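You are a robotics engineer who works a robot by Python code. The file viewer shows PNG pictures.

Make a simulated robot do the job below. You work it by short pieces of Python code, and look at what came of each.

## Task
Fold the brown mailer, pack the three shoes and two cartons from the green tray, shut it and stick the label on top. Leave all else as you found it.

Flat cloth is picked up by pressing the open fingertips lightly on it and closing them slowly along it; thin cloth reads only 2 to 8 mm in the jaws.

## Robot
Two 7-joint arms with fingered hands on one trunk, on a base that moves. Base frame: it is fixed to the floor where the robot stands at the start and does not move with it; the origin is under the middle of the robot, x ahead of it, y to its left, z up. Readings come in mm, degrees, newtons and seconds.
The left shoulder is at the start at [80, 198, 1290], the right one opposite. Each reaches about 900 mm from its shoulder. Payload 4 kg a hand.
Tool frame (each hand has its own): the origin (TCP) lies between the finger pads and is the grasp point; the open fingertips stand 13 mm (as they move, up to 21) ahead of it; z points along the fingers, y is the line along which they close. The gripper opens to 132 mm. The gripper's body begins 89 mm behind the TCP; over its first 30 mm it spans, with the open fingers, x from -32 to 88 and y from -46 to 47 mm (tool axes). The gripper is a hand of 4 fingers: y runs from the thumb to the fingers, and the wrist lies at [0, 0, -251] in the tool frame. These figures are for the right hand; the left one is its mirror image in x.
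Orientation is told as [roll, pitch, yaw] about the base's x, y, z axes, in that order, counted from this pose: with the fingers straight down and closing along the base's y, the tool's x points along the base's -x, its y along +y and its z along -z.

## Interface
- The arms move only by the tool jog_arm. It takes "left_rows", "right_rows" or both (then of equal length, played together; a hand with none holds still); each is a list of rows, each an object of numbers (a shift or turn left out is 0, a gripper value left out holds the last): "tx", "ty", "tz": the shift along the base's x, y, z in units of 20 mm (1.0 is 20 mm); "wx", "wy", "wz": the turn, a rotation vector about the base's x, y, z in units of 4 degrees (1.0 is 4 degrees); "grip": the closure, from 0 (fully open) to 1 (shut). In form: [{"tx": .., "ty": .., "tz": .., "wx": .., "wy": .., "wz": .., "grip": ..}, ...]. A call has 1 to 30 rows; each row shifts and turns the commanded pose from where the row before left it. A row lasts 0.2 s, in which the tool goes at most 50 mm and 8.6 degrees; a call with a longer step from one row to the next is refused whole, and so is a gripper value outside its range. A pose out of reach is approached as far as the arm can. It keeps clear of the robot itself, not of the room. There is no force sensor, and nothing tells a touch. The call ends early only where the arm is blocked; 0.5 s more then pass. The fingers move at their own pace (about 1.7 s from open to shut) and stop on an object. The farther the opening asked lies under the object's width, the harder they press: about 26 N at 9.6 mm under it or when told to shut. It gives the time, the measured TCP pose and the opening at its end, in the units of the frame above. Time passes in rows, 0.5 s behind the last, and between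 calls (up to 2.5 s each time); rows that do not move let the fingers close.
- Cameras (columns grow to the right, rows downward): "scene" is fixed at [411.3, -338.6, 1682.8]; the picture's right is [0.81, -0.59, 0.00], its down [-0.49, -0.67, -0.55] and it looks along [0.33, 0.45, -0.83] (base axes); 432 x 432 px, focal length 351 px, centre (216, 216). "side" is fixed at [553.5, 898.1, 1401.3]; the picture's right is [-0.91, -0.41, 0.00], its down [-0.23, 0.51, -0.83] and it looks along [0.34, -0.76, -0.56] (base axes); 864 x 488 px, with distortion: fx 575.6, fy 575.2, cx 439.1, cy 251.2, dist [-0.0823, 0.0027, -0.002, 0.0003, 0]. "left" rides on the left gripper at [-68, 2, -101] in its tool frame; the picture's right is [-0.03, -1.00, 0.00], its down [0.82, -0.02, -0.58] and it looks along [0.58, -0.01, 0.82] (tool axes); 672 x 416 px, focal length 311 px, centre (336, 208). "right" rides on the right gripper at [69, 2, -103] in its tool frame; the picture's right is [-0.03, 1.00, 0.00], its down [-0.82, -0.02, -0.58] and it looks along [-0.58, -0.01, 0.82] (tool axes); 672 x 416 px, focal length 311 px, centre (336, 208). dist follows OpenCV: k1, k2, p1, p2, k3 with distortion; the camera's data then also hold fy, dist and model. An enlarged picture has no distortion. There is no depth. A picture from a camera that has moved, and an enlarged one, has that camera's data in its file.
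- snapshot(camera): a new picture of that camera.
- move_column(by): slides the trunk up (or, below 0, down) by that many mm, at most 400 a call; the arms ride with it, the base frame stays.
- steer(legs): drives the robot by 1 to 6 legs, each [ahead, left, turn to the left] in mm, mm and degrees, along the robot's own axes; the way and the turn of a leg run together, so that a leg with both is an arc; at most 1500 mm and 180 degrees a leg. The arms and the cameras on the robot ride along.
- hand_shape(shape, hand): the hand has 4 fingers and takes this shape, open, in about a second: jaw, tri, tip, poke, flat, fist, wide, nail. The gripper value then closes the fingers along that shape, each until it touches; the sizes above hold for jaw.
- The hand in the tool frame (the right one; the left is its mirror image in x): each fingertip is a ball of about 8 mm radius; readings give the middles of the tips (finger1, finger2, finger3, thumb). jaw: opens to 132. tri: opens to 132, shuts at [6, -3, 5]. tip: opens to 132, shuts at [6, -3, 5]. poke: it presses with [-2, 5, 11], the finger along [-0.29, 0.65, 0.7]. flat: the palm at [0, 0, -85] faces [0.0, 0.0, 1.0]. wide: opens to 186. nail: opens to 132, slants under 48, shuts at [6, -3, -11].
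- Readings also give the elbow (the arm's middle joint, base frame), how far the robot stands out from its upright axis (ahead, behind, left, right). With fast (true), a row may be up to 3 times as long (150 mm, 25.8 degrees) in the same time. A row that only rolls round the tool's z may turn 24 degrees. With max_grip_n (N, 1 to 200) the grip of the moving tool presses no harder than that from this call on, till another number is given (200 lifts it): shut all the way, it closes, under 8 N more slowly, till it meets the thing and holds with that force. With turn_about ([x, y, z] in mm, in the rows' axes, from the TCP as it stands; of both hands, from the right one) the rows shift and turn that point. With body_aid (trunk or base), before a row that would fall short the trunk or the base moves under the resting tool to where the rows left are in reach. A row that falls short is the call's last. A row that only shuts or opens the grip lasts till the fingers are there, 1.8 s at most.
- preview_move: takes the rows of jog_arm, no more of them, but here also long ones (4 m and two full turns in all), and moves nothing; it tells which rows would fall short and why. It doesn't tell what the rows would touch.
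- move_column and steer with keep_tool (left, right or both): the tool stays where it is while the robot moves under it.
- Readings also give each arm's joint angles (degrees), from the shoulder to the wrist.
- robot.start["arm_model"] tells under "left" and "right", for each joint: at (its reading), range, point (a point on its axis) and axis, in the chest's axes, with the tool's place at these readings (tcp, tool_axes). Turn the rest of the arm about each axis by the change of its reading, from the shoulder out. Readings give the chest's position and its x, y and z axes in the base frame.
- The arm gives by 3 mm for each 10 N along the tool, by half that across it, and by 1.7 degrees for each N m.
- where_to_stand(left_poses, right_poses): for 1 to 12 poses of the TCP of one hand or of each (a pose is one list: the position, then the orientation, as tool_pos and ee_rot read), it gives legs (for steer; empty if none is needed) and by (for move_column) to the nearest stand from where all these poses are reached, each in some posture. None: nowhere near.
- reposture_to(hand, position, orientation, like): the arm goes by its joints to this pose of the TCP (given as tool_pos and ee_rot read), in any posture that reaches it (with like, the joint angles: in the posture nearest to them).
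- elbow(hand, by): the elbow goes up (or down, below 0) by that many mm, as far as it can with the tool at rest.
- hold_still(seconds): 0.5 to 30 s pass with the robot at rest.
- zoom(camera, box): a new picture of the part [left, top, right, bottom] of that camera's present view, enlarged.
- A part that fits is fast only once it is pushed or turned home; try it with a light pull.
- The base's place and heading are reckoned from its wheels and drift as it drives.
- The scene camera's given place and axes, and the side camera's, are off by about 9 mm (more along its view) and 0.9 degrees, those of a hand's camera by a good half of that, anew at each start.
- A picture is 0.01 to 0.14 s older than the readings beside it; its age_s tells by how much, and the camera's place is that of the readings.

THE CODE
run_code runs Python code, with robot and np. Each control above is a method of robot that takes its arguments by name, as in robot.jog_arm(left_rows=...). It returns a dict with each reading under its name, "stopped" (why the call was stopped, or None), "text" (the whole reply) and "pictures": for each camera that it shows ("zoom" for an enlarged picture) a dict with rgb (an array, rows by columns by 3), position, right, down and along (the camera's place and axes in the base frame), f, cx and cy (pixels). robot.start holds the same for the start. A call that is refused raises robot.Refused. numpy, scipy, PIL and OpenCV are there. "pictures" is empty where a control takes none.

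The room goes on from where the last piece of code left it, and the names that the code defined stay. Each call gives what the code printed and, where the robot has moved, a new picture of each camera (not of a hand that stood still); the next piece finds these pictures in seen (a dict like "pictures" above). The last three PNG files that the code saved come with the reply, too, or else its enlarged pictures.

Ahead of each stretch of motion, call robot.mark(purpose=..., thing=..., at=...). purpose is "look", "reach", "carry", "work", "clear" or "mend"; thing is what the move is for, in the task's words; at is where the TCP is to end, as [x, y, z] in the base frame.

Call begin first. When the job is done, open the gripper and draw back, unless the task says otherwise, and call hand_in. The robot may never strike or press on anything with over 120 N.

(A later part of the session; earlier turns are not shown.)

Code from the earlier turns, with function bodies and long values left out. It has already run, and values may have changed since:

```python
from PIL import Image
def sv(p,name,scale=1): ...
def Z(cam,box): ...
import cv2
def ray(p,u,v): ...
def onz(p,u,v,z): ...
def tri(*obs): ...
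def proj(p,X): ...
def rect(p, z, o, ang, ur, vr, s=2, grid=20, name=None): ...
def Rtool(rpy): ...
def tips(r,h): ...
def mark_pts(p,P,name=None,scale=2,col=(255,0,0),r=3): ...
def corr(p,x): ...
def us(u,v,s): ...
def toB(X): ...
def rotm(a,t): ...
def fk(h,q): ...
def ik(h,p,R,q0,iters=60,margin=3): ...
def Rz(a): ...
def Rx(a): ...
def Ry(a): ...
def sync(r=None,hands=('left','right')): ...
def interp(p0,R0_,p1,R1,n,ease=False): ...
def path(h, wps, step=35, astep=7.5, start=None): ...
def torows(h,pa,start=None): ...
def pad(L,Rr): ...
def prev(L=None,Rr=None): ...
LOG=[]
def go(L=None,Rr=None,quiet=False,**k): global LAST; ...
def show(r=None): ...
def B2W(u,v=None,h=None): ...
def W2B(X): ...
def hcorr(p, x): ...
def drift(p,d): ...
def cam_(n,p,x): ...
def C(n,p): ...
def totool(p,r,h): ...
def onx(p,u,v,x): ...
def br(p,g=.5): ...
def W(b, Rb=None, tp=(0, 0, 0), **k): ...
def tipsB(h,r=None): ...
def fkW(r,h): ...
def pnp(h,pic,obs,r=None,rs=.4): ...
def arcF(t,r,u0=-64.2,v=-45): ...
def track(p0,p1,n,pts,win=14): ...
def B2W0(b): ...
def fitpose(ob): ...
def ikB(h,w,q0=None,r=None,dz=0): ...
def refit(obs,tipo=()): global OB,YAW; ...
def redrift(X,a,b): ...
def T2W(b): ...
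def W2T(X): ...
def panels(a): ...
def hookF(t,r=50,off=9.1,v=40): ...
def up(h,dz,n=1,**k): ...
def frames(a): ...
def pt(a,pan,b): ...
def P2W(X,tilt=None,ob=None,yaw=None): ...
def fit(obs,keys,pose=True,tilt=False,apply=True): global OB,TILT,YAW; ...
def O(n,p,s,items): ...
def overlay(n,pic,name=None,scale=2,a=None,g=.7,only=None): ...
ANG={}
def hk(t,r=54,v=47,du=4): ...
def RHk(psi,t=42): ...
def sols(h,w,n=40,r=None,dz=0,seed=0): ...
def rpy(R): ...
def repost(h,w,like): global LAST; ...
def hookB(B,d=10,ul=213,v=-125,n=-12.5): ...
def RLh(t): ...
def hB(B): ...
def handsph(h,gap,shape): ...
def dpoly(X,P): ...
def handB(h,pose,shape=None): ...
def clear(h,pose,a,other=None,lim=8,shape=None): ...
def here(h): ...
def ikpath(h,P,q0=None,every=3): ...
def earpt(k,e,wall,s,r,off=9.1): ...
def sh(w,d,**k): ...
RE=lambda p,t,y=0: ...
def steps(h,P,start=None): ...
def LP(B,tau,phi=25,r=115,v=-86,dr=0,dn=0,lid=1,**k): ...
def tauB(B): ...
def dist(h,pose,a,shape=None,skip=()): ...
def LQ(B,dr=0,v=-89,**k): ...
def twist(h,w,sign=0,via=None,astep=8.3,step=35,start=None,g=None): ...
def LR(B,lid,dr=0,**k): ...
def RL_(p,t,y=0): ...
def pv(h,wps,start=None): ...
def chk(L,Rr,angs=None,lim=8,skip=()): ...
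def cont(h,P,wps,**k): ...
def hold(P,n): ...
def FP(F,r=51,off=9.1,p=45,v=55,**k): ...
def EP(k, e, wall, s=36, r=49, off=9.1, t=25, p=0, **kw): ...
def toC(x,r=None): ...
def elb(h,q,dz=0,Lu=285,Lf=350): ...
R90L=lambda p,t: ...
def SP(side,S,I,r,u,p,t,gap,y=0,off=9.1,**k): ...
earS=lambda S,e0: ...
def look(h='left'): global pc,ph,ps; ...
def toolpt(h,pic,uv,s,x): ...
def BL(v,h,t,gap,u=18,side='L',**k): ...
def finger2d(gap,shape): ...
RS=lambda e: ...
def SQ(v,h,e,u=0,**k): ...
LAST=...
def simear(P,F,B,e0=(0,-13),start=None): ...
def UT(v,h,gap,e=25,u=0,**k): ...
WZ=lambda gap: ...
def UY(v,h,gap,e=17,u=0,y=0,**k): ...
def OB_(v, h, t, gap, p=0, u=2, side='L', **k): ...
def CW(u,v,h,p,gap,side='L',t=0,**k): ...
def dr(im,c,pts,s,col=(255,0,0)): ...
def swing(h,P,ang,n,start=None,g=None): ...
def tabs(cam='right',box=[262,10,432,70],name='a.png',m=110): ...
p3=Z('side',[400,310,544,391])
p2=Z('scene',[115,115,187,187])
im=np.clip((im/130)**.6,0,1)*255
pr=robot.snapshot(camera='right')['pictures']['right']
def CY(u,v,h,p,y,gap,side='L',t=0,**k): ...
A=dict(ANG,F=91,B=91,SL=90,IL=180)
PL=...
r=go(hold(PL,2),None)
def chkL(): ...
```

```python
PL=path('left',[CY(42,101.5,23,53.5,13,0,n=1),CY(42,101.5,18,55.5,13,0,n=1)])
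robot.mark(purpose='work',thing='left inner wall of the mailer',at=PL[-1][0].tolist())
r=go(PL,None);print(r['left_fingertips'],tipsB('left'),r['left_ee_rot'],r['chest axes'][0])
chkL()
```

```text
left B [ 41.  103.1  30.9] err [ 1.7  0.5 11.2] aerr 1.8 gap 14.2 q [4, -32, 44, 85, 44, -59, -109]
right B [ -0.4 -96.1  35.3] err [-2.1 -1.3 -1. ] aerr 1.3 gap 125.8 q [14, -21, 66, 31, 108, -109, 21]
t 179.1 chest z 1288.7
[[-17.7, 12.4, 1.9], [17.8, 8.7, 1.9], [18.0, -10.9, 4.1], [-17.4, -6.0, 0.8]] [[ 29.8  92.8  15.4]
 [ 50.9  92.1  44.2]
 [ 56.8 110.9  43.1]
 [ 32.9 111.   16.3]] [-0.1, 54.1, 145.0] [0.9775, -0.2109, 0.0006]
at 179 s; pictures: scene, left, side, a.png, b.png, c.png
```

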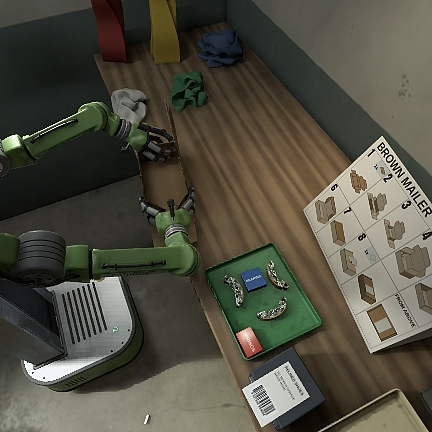

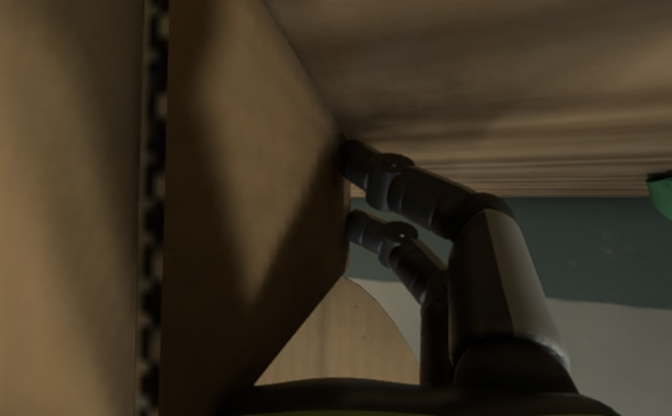

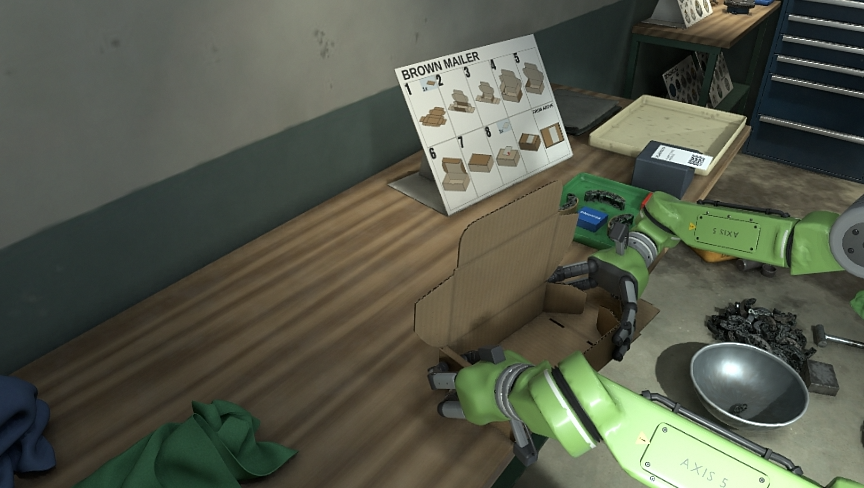

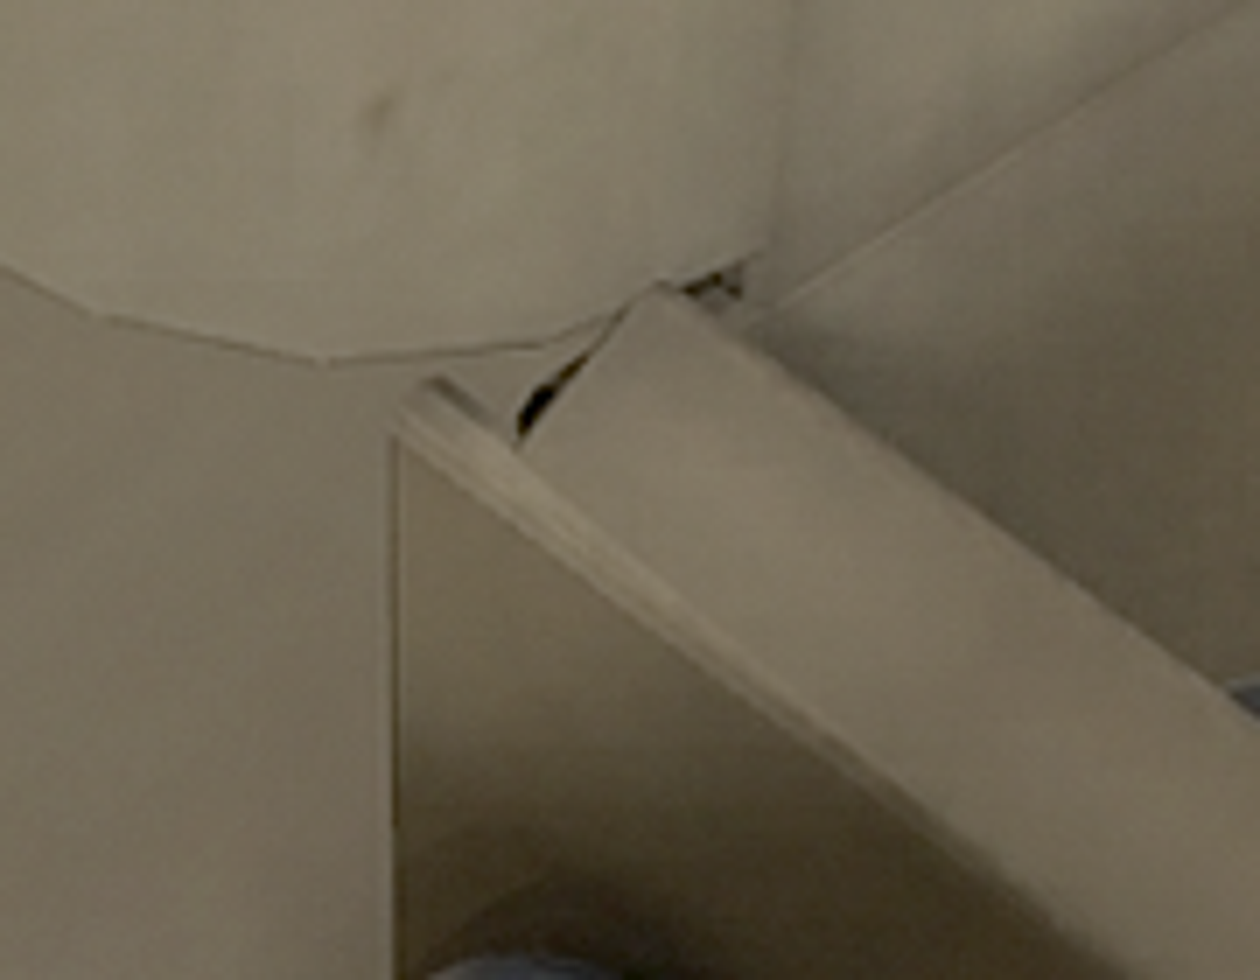

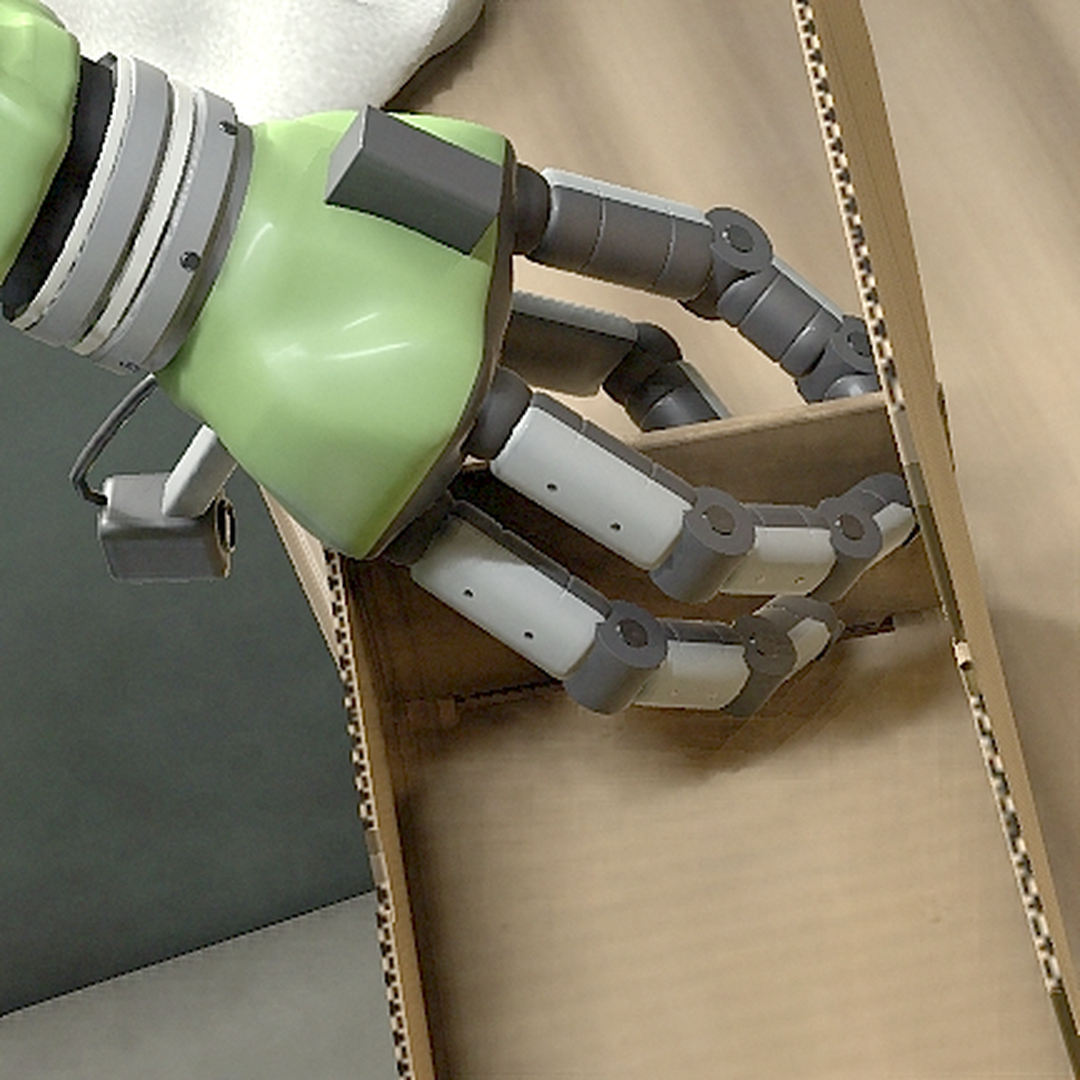

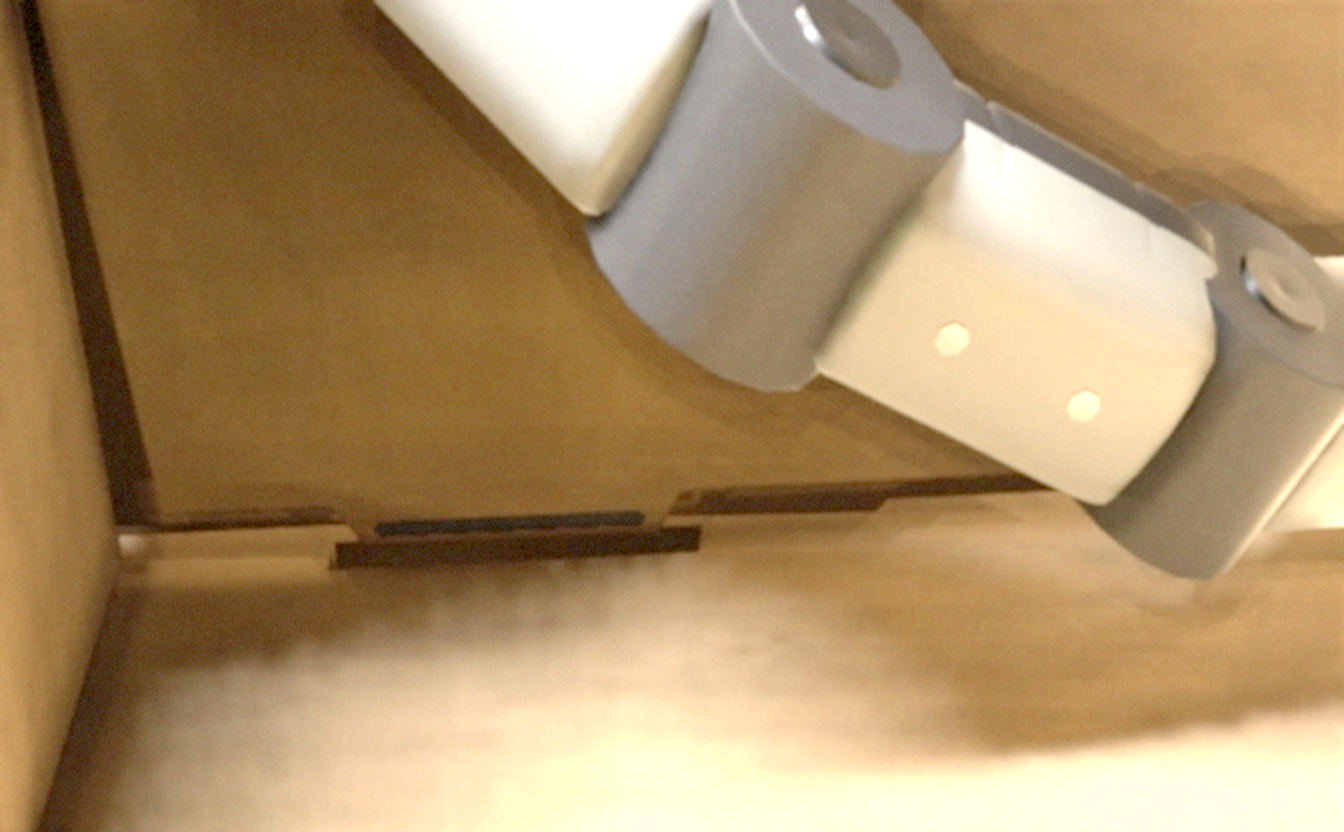

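```python
p2=Z('scene',[115,115,187,187]);c=C('scene',p2);R=Rtool(LAST['left_ee_rot']);p=np.array(LAST['left_tool_pos'])
def onplane(c,uv,s,x):
    o,d=ray(c,*us(*uv,s));o=R.T@(o-p);d=R.T@d;X=o+d*(x-o[0])/d[0];return X.round(1),W2B(p+R@X).round(1)
for nm,uv,x in(('near inner base',(420,535),-18),('far inner base',(497,410),18),('far outer base',(530,195),18),('near pip cap',(632,633),-7),('far pip cap',(718,520),29),('far outer pip cap',(737,238),29),('near dip cap',(765,645),-8),('palm corner',(362,557),-32)):
    print(nm,onplane(c,uv,2.5,x))
im=cv2.resize(br(p2,.55)['rgb'],None,fx=2.5,fy=2.5,interpolation=cv2.INTER_CUBIC)
dr(im,c,[B2W((u,101.6,68.5)) for u in(-63.5,63.5)],2.5);dr(im,c,[B2W((-66,v,64.1)) for v in(0,105)],2.5);dr(im,c,[B2W((u,100.6,2.2)) for u in(-49,49)],2.5)
dr(im,c,[p+R@np.array(x) for x in[(-32,-46,-89),(-32,46,-89),(32,46,-89),(32,-46,-89),(-32,-46,-89)]],2.5,(255,255,0))
Image.fromarray(im).save('b.png')
pl=robot.snapshot(camera='left')['pictures']['left'];sv(br(pl,.45),'a.png',2)
p3=Z('side',[420,330,600,460]);sv(br(p3,.55),'c.png',1.5)
```

```text
near inner base (array([-18. ,  32.8, -84.9]), array([-43.4,  87.4,  66.1]))
far inner base (array([ 18. ,  27.2, -85.3]), array([-22. ,  88.5,  95.4]))
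far outer base (array([ 18. , -37.4, -82.8]), array([ -6.6, 151.3,  94. ]))
near pip cap (array([ -7. ,  46.5, -40.7]), array([-4.9, 65.3, 49. ]))
far pip cap (array([ 29. ,  42.8, -39.7]), array([17.3, 64.4, 77.6]))
far outer pip cap (array([ 29. , -39.9, -39.7]), array([ 34.4, 145.3,  77.7]))
near dip cap (array([-8. , 33.3, -9.4]), array([22.1, 73.1, 29.9]))
palm corner (array([-32. ,  31.3, -91.7]), array([-56.5,  91.7,  58.7]))
at 179 s; pictures: b.png, a.png, c.png
```

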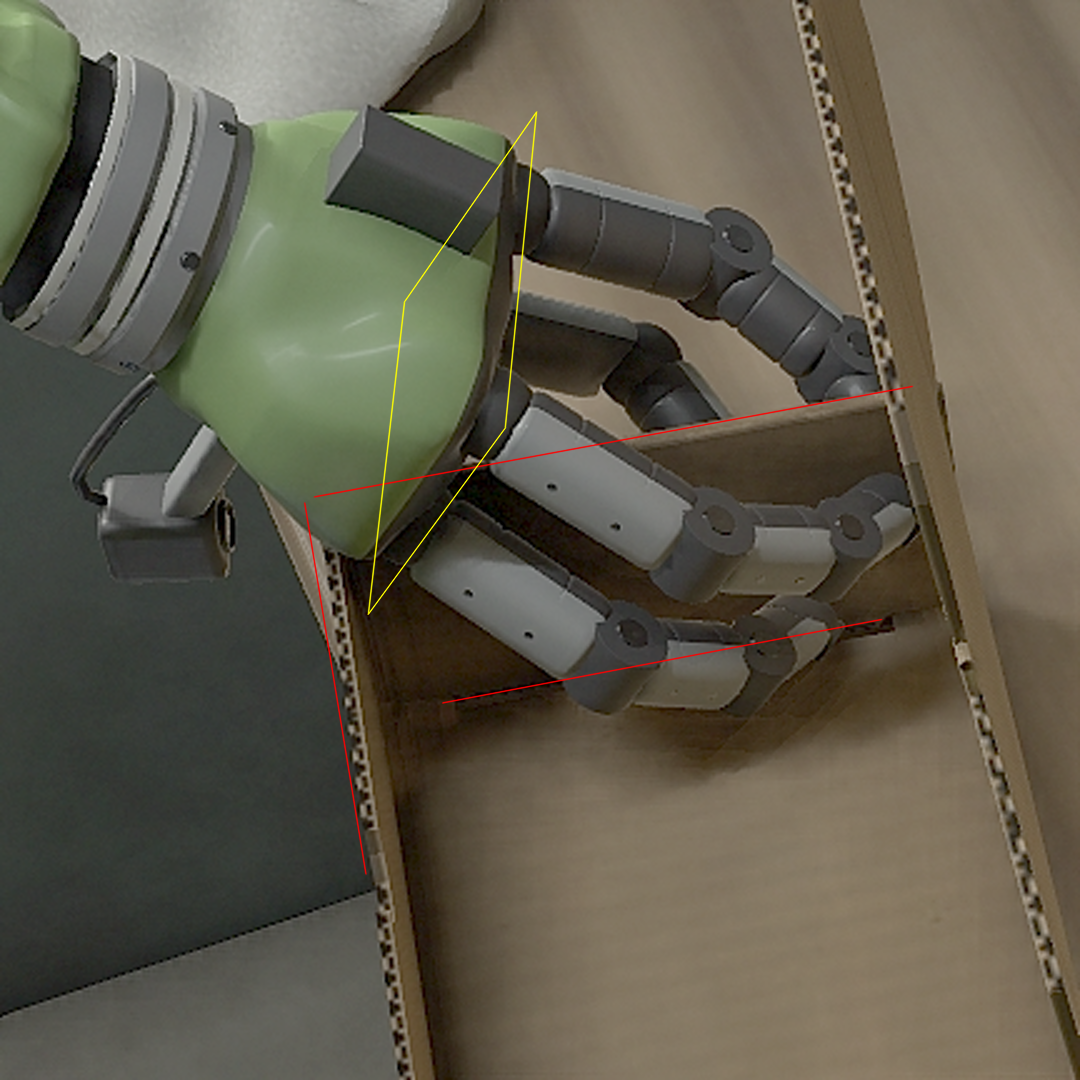

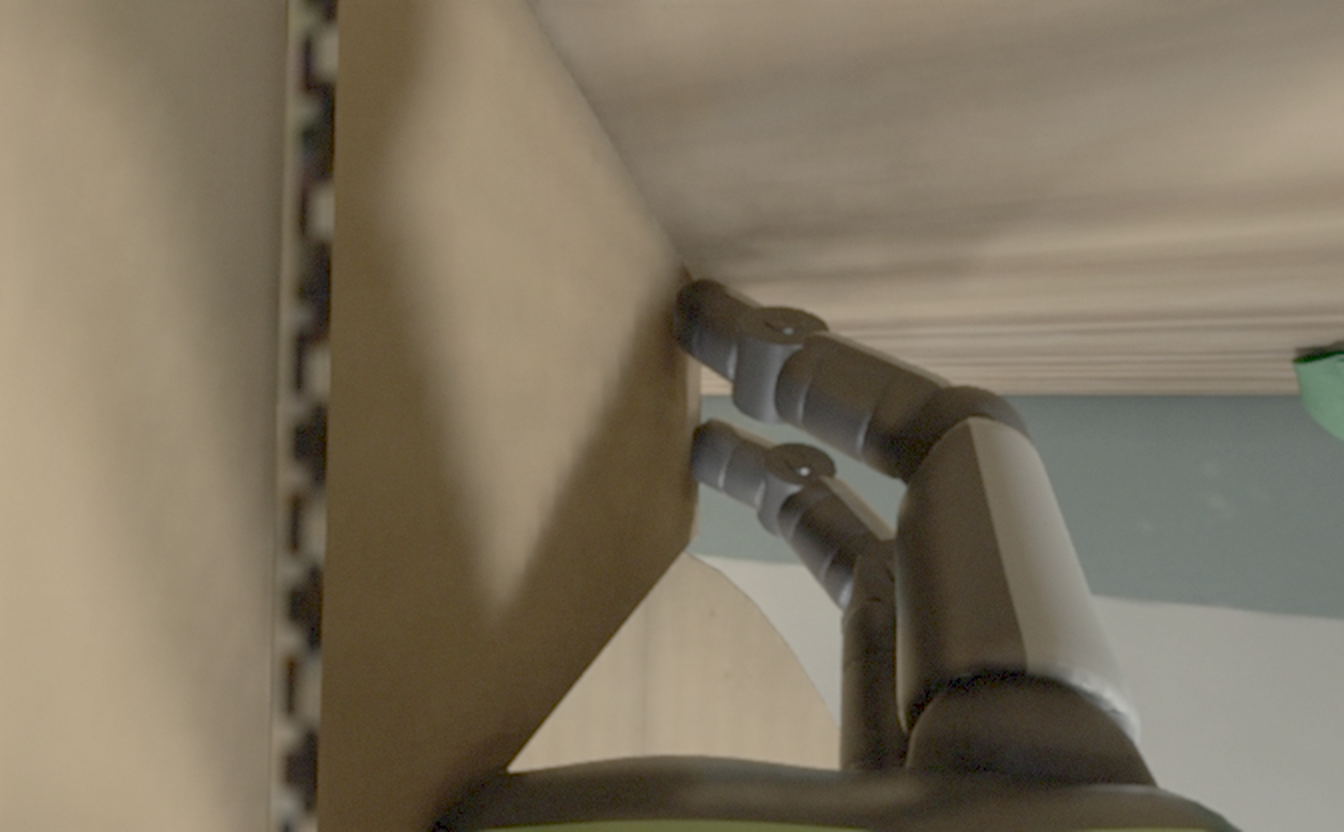

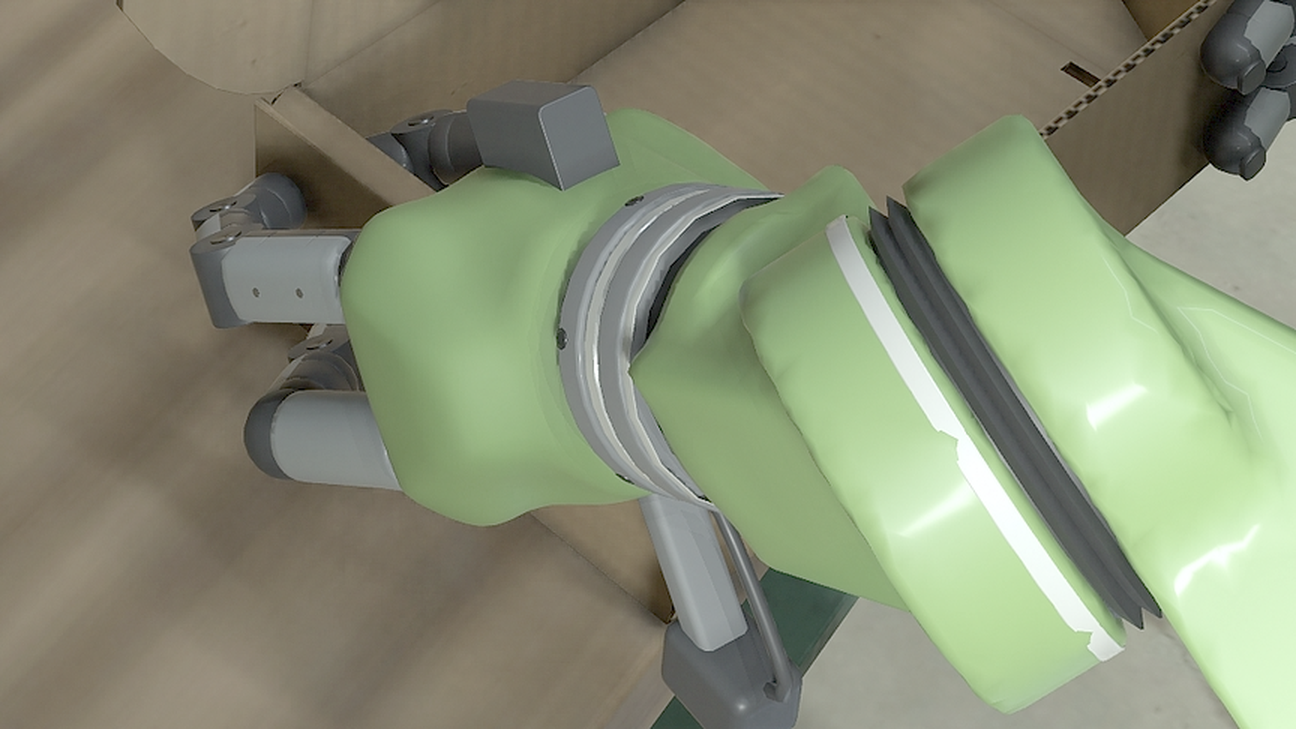

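```python
PL=path('left',[CY(42,101.5,28,53,12,14,n=1),CY(42,100.5,36,52,8,26,n=1),CY(43,100,39,52,2,26,n=1),CY(44,100,33,53,1,26,n=1),CY(44,100,26,53.5,1,26,n=1)])
print(steps('left',PL),[elb('left',p) for p in PL])
robot.mark(purpose='mend',thing='left inner wall of the mailer',at=PL[-1][0].tolist())
r=go(PL,[here('right')],max_grip_n=9);print(r['left_fingertips'],tipsB('left'),r['left_ee_rot'],r['chest axes'][0],r['right_fingertips'])
chkL()
```

```text
left 5 rows, max step 10 mm (row 0), 6.0 deg (row 2)
True [[66, 197, -293], [63, 198, -293], [59, 199, -292], [56, 200, -292], [55, 200, -292]]
left B [ 40.4 101.9  32.4] err [-0.4  2.2  4.6] aerr 0.8 gap 26.1 q [-4, -34, 47, 87, 23, -55, -86]
right B [  0.2 -96.2  34.1] err [-1.6 -1.7 -2.2] aerr 0.7 gap 127.6 q [14, -21, 66, 31, 108, -109, 21]
t 180.6 chest z 1288.2
[[-17.0, 20.3, 2.8], [18.0, 14.0, 3.1], [18.0, -17.3, 3.2], [-17.9, -12.1, 1.0]] [[ 31.9  81.8  17.1]
 [ 53.5  87.6  44.7]
 [ 54.2 118.9  44.8]
 [ 30.6 114.3  17.6]] [-0.4, 52.7, 155.6] [0.9776, -0.2106, -0.0003] [[17.6, 73.5, 2.8], [-17.8, 72.5, 4.9], [-18.3, -76.1, 3.8], [19.4, -76.1, 3.0]]
at 181 s; pictures: scene, left, side, a.png, b.png, c.png
```

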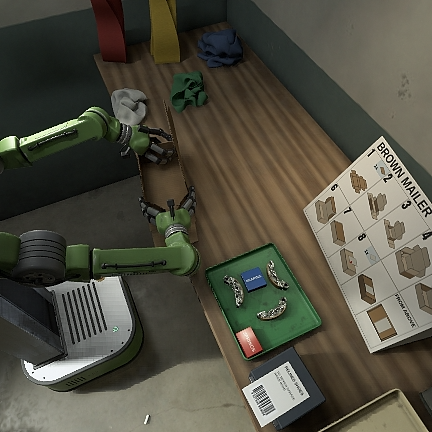

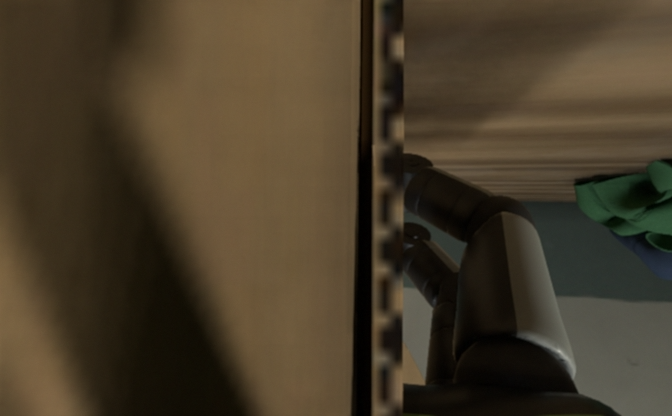

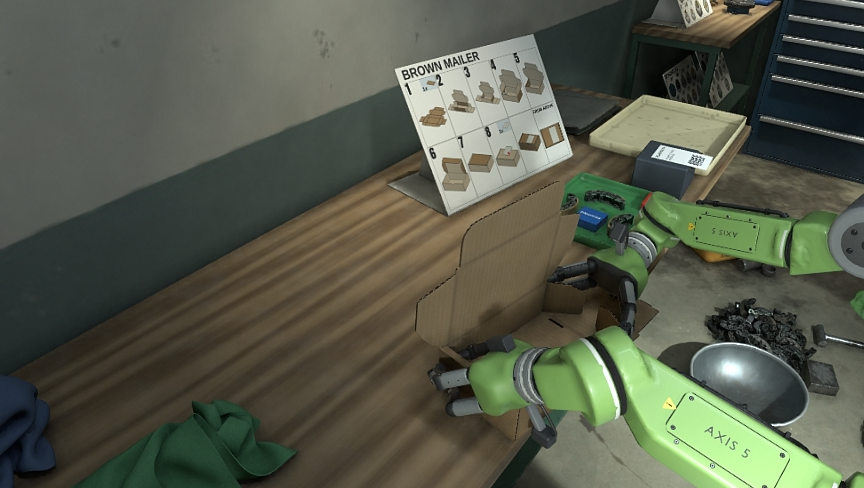

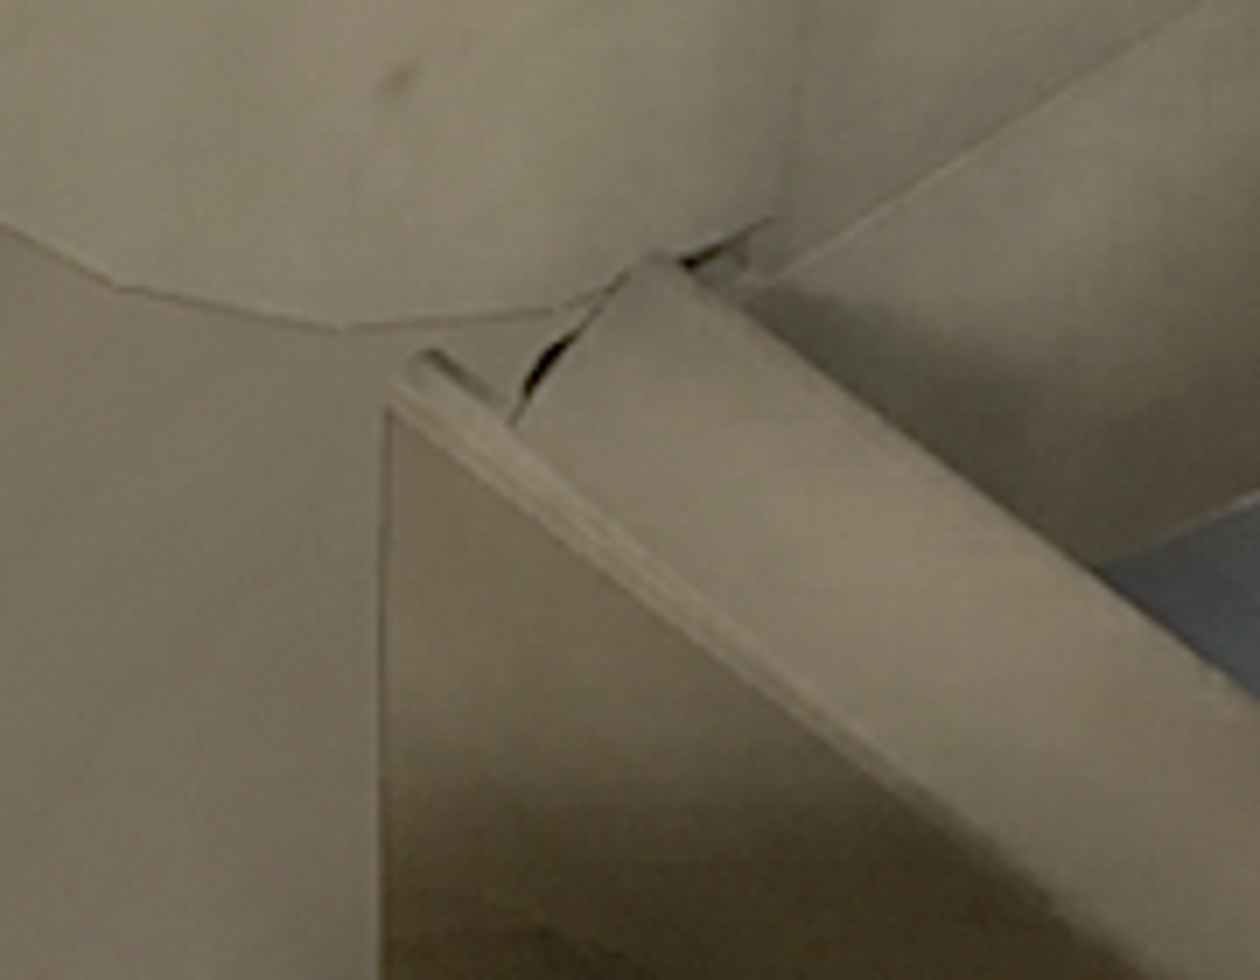

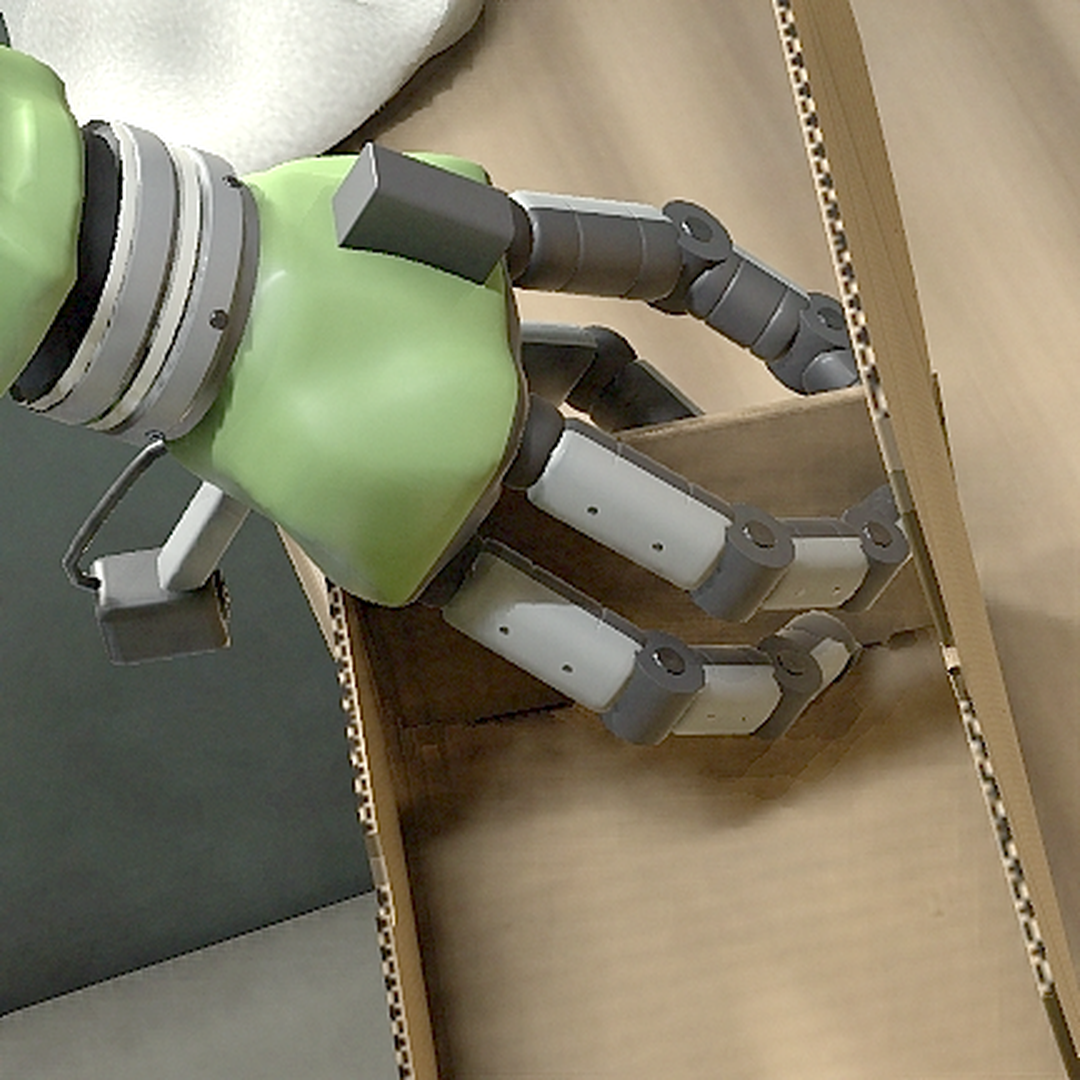

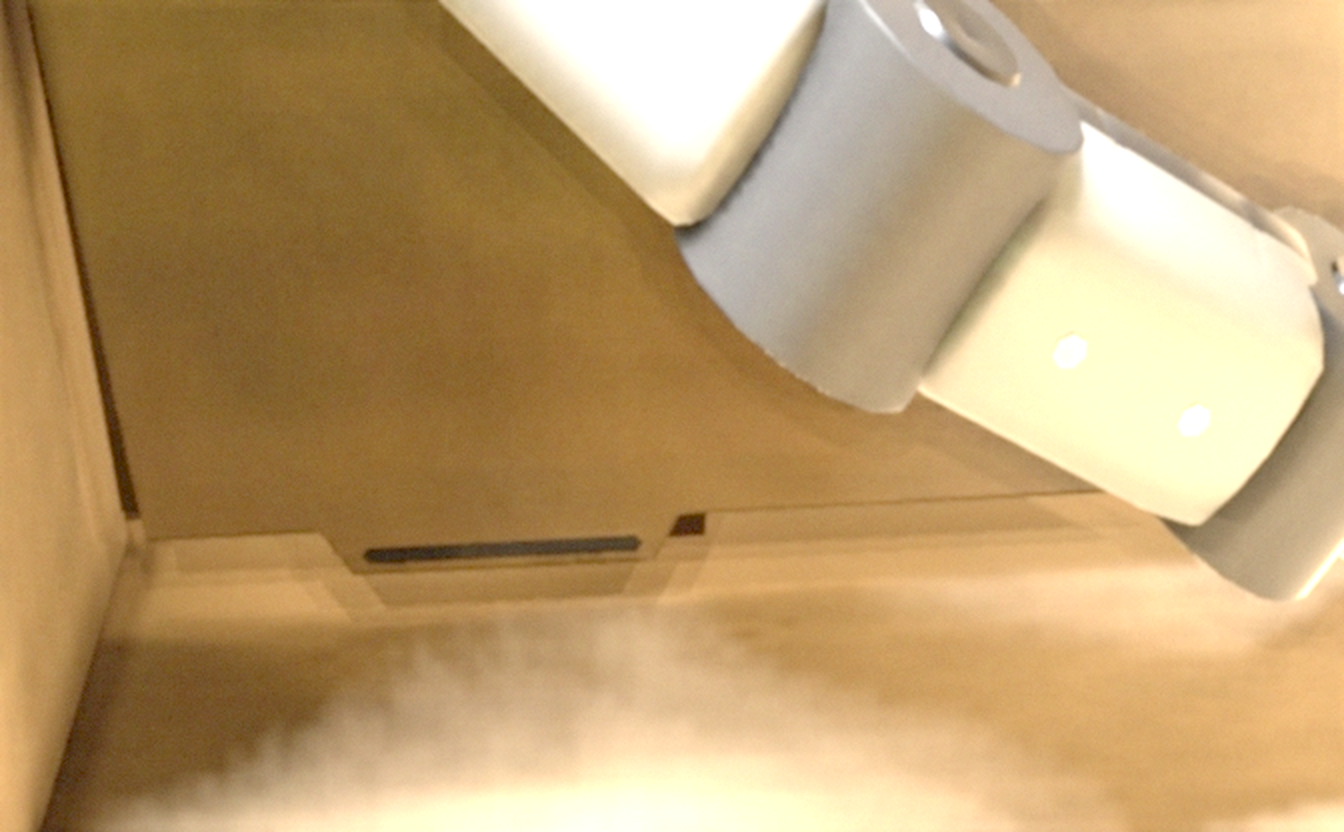

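```python
import inspect
look('left'); show()
```

```text
[[ 31.9  81.8  17.1]
 [ 53.5  87.6  44.7]
 [ 54.2 118.9  44.8]
 [ 30.6 114.3  17.6]]
left B [ 40.4 101.9  32.4] err [-0.4  2.2  4.6] aerr 0.8 gap 26.1 q [-4, -34, 47, 87, 23, -55, -86]
right B [  0.2 -96.2  34.1] err [-1.6 -1.7 -2.2] aerr 0.7 gap 127.6 q [14, -21, 66, 31, 108, -109, 21]
t 180.6 chest z 1288.2
at 181 s; pictures: a.png, b.png, c.png
```

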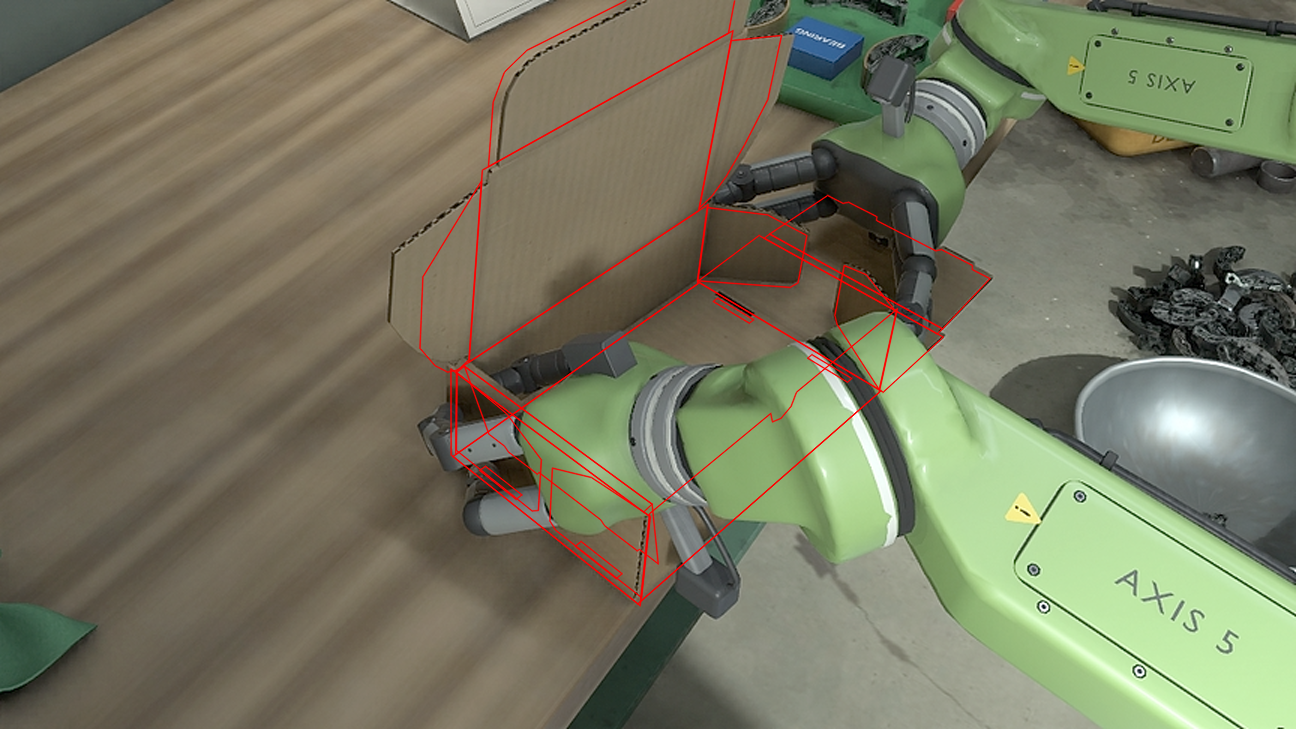

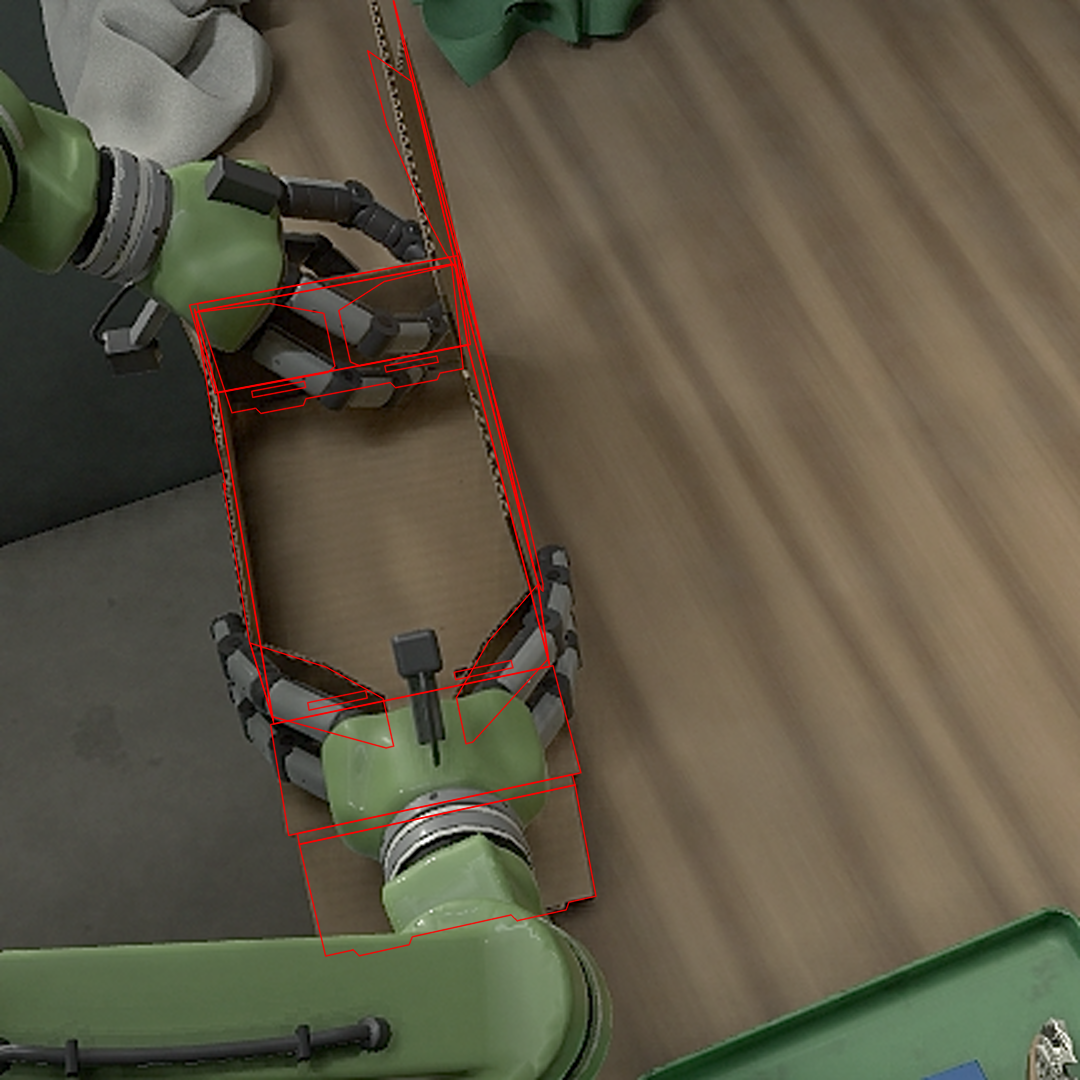

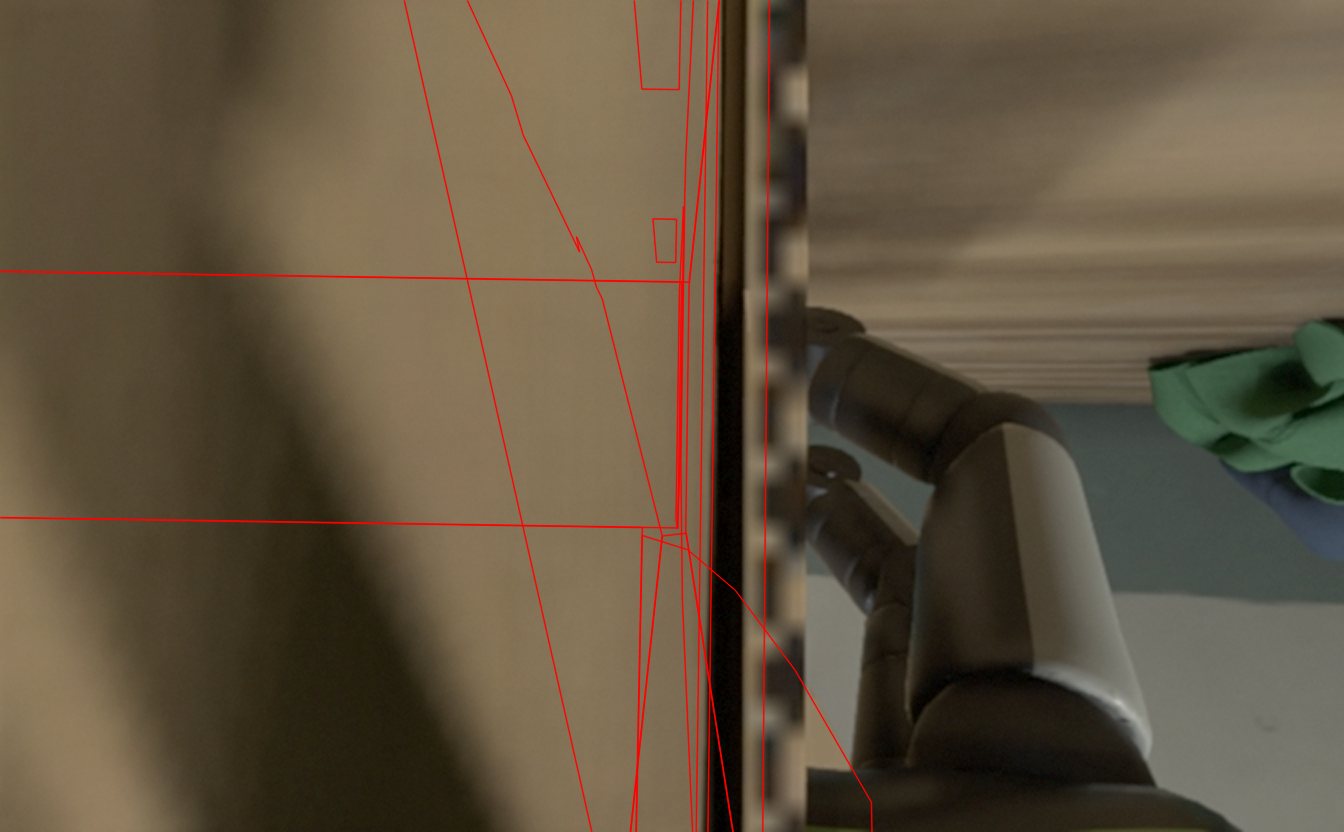

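```python
chkL()
```

```text
at 181 s; pictures: a.png, b.png, c.png
```

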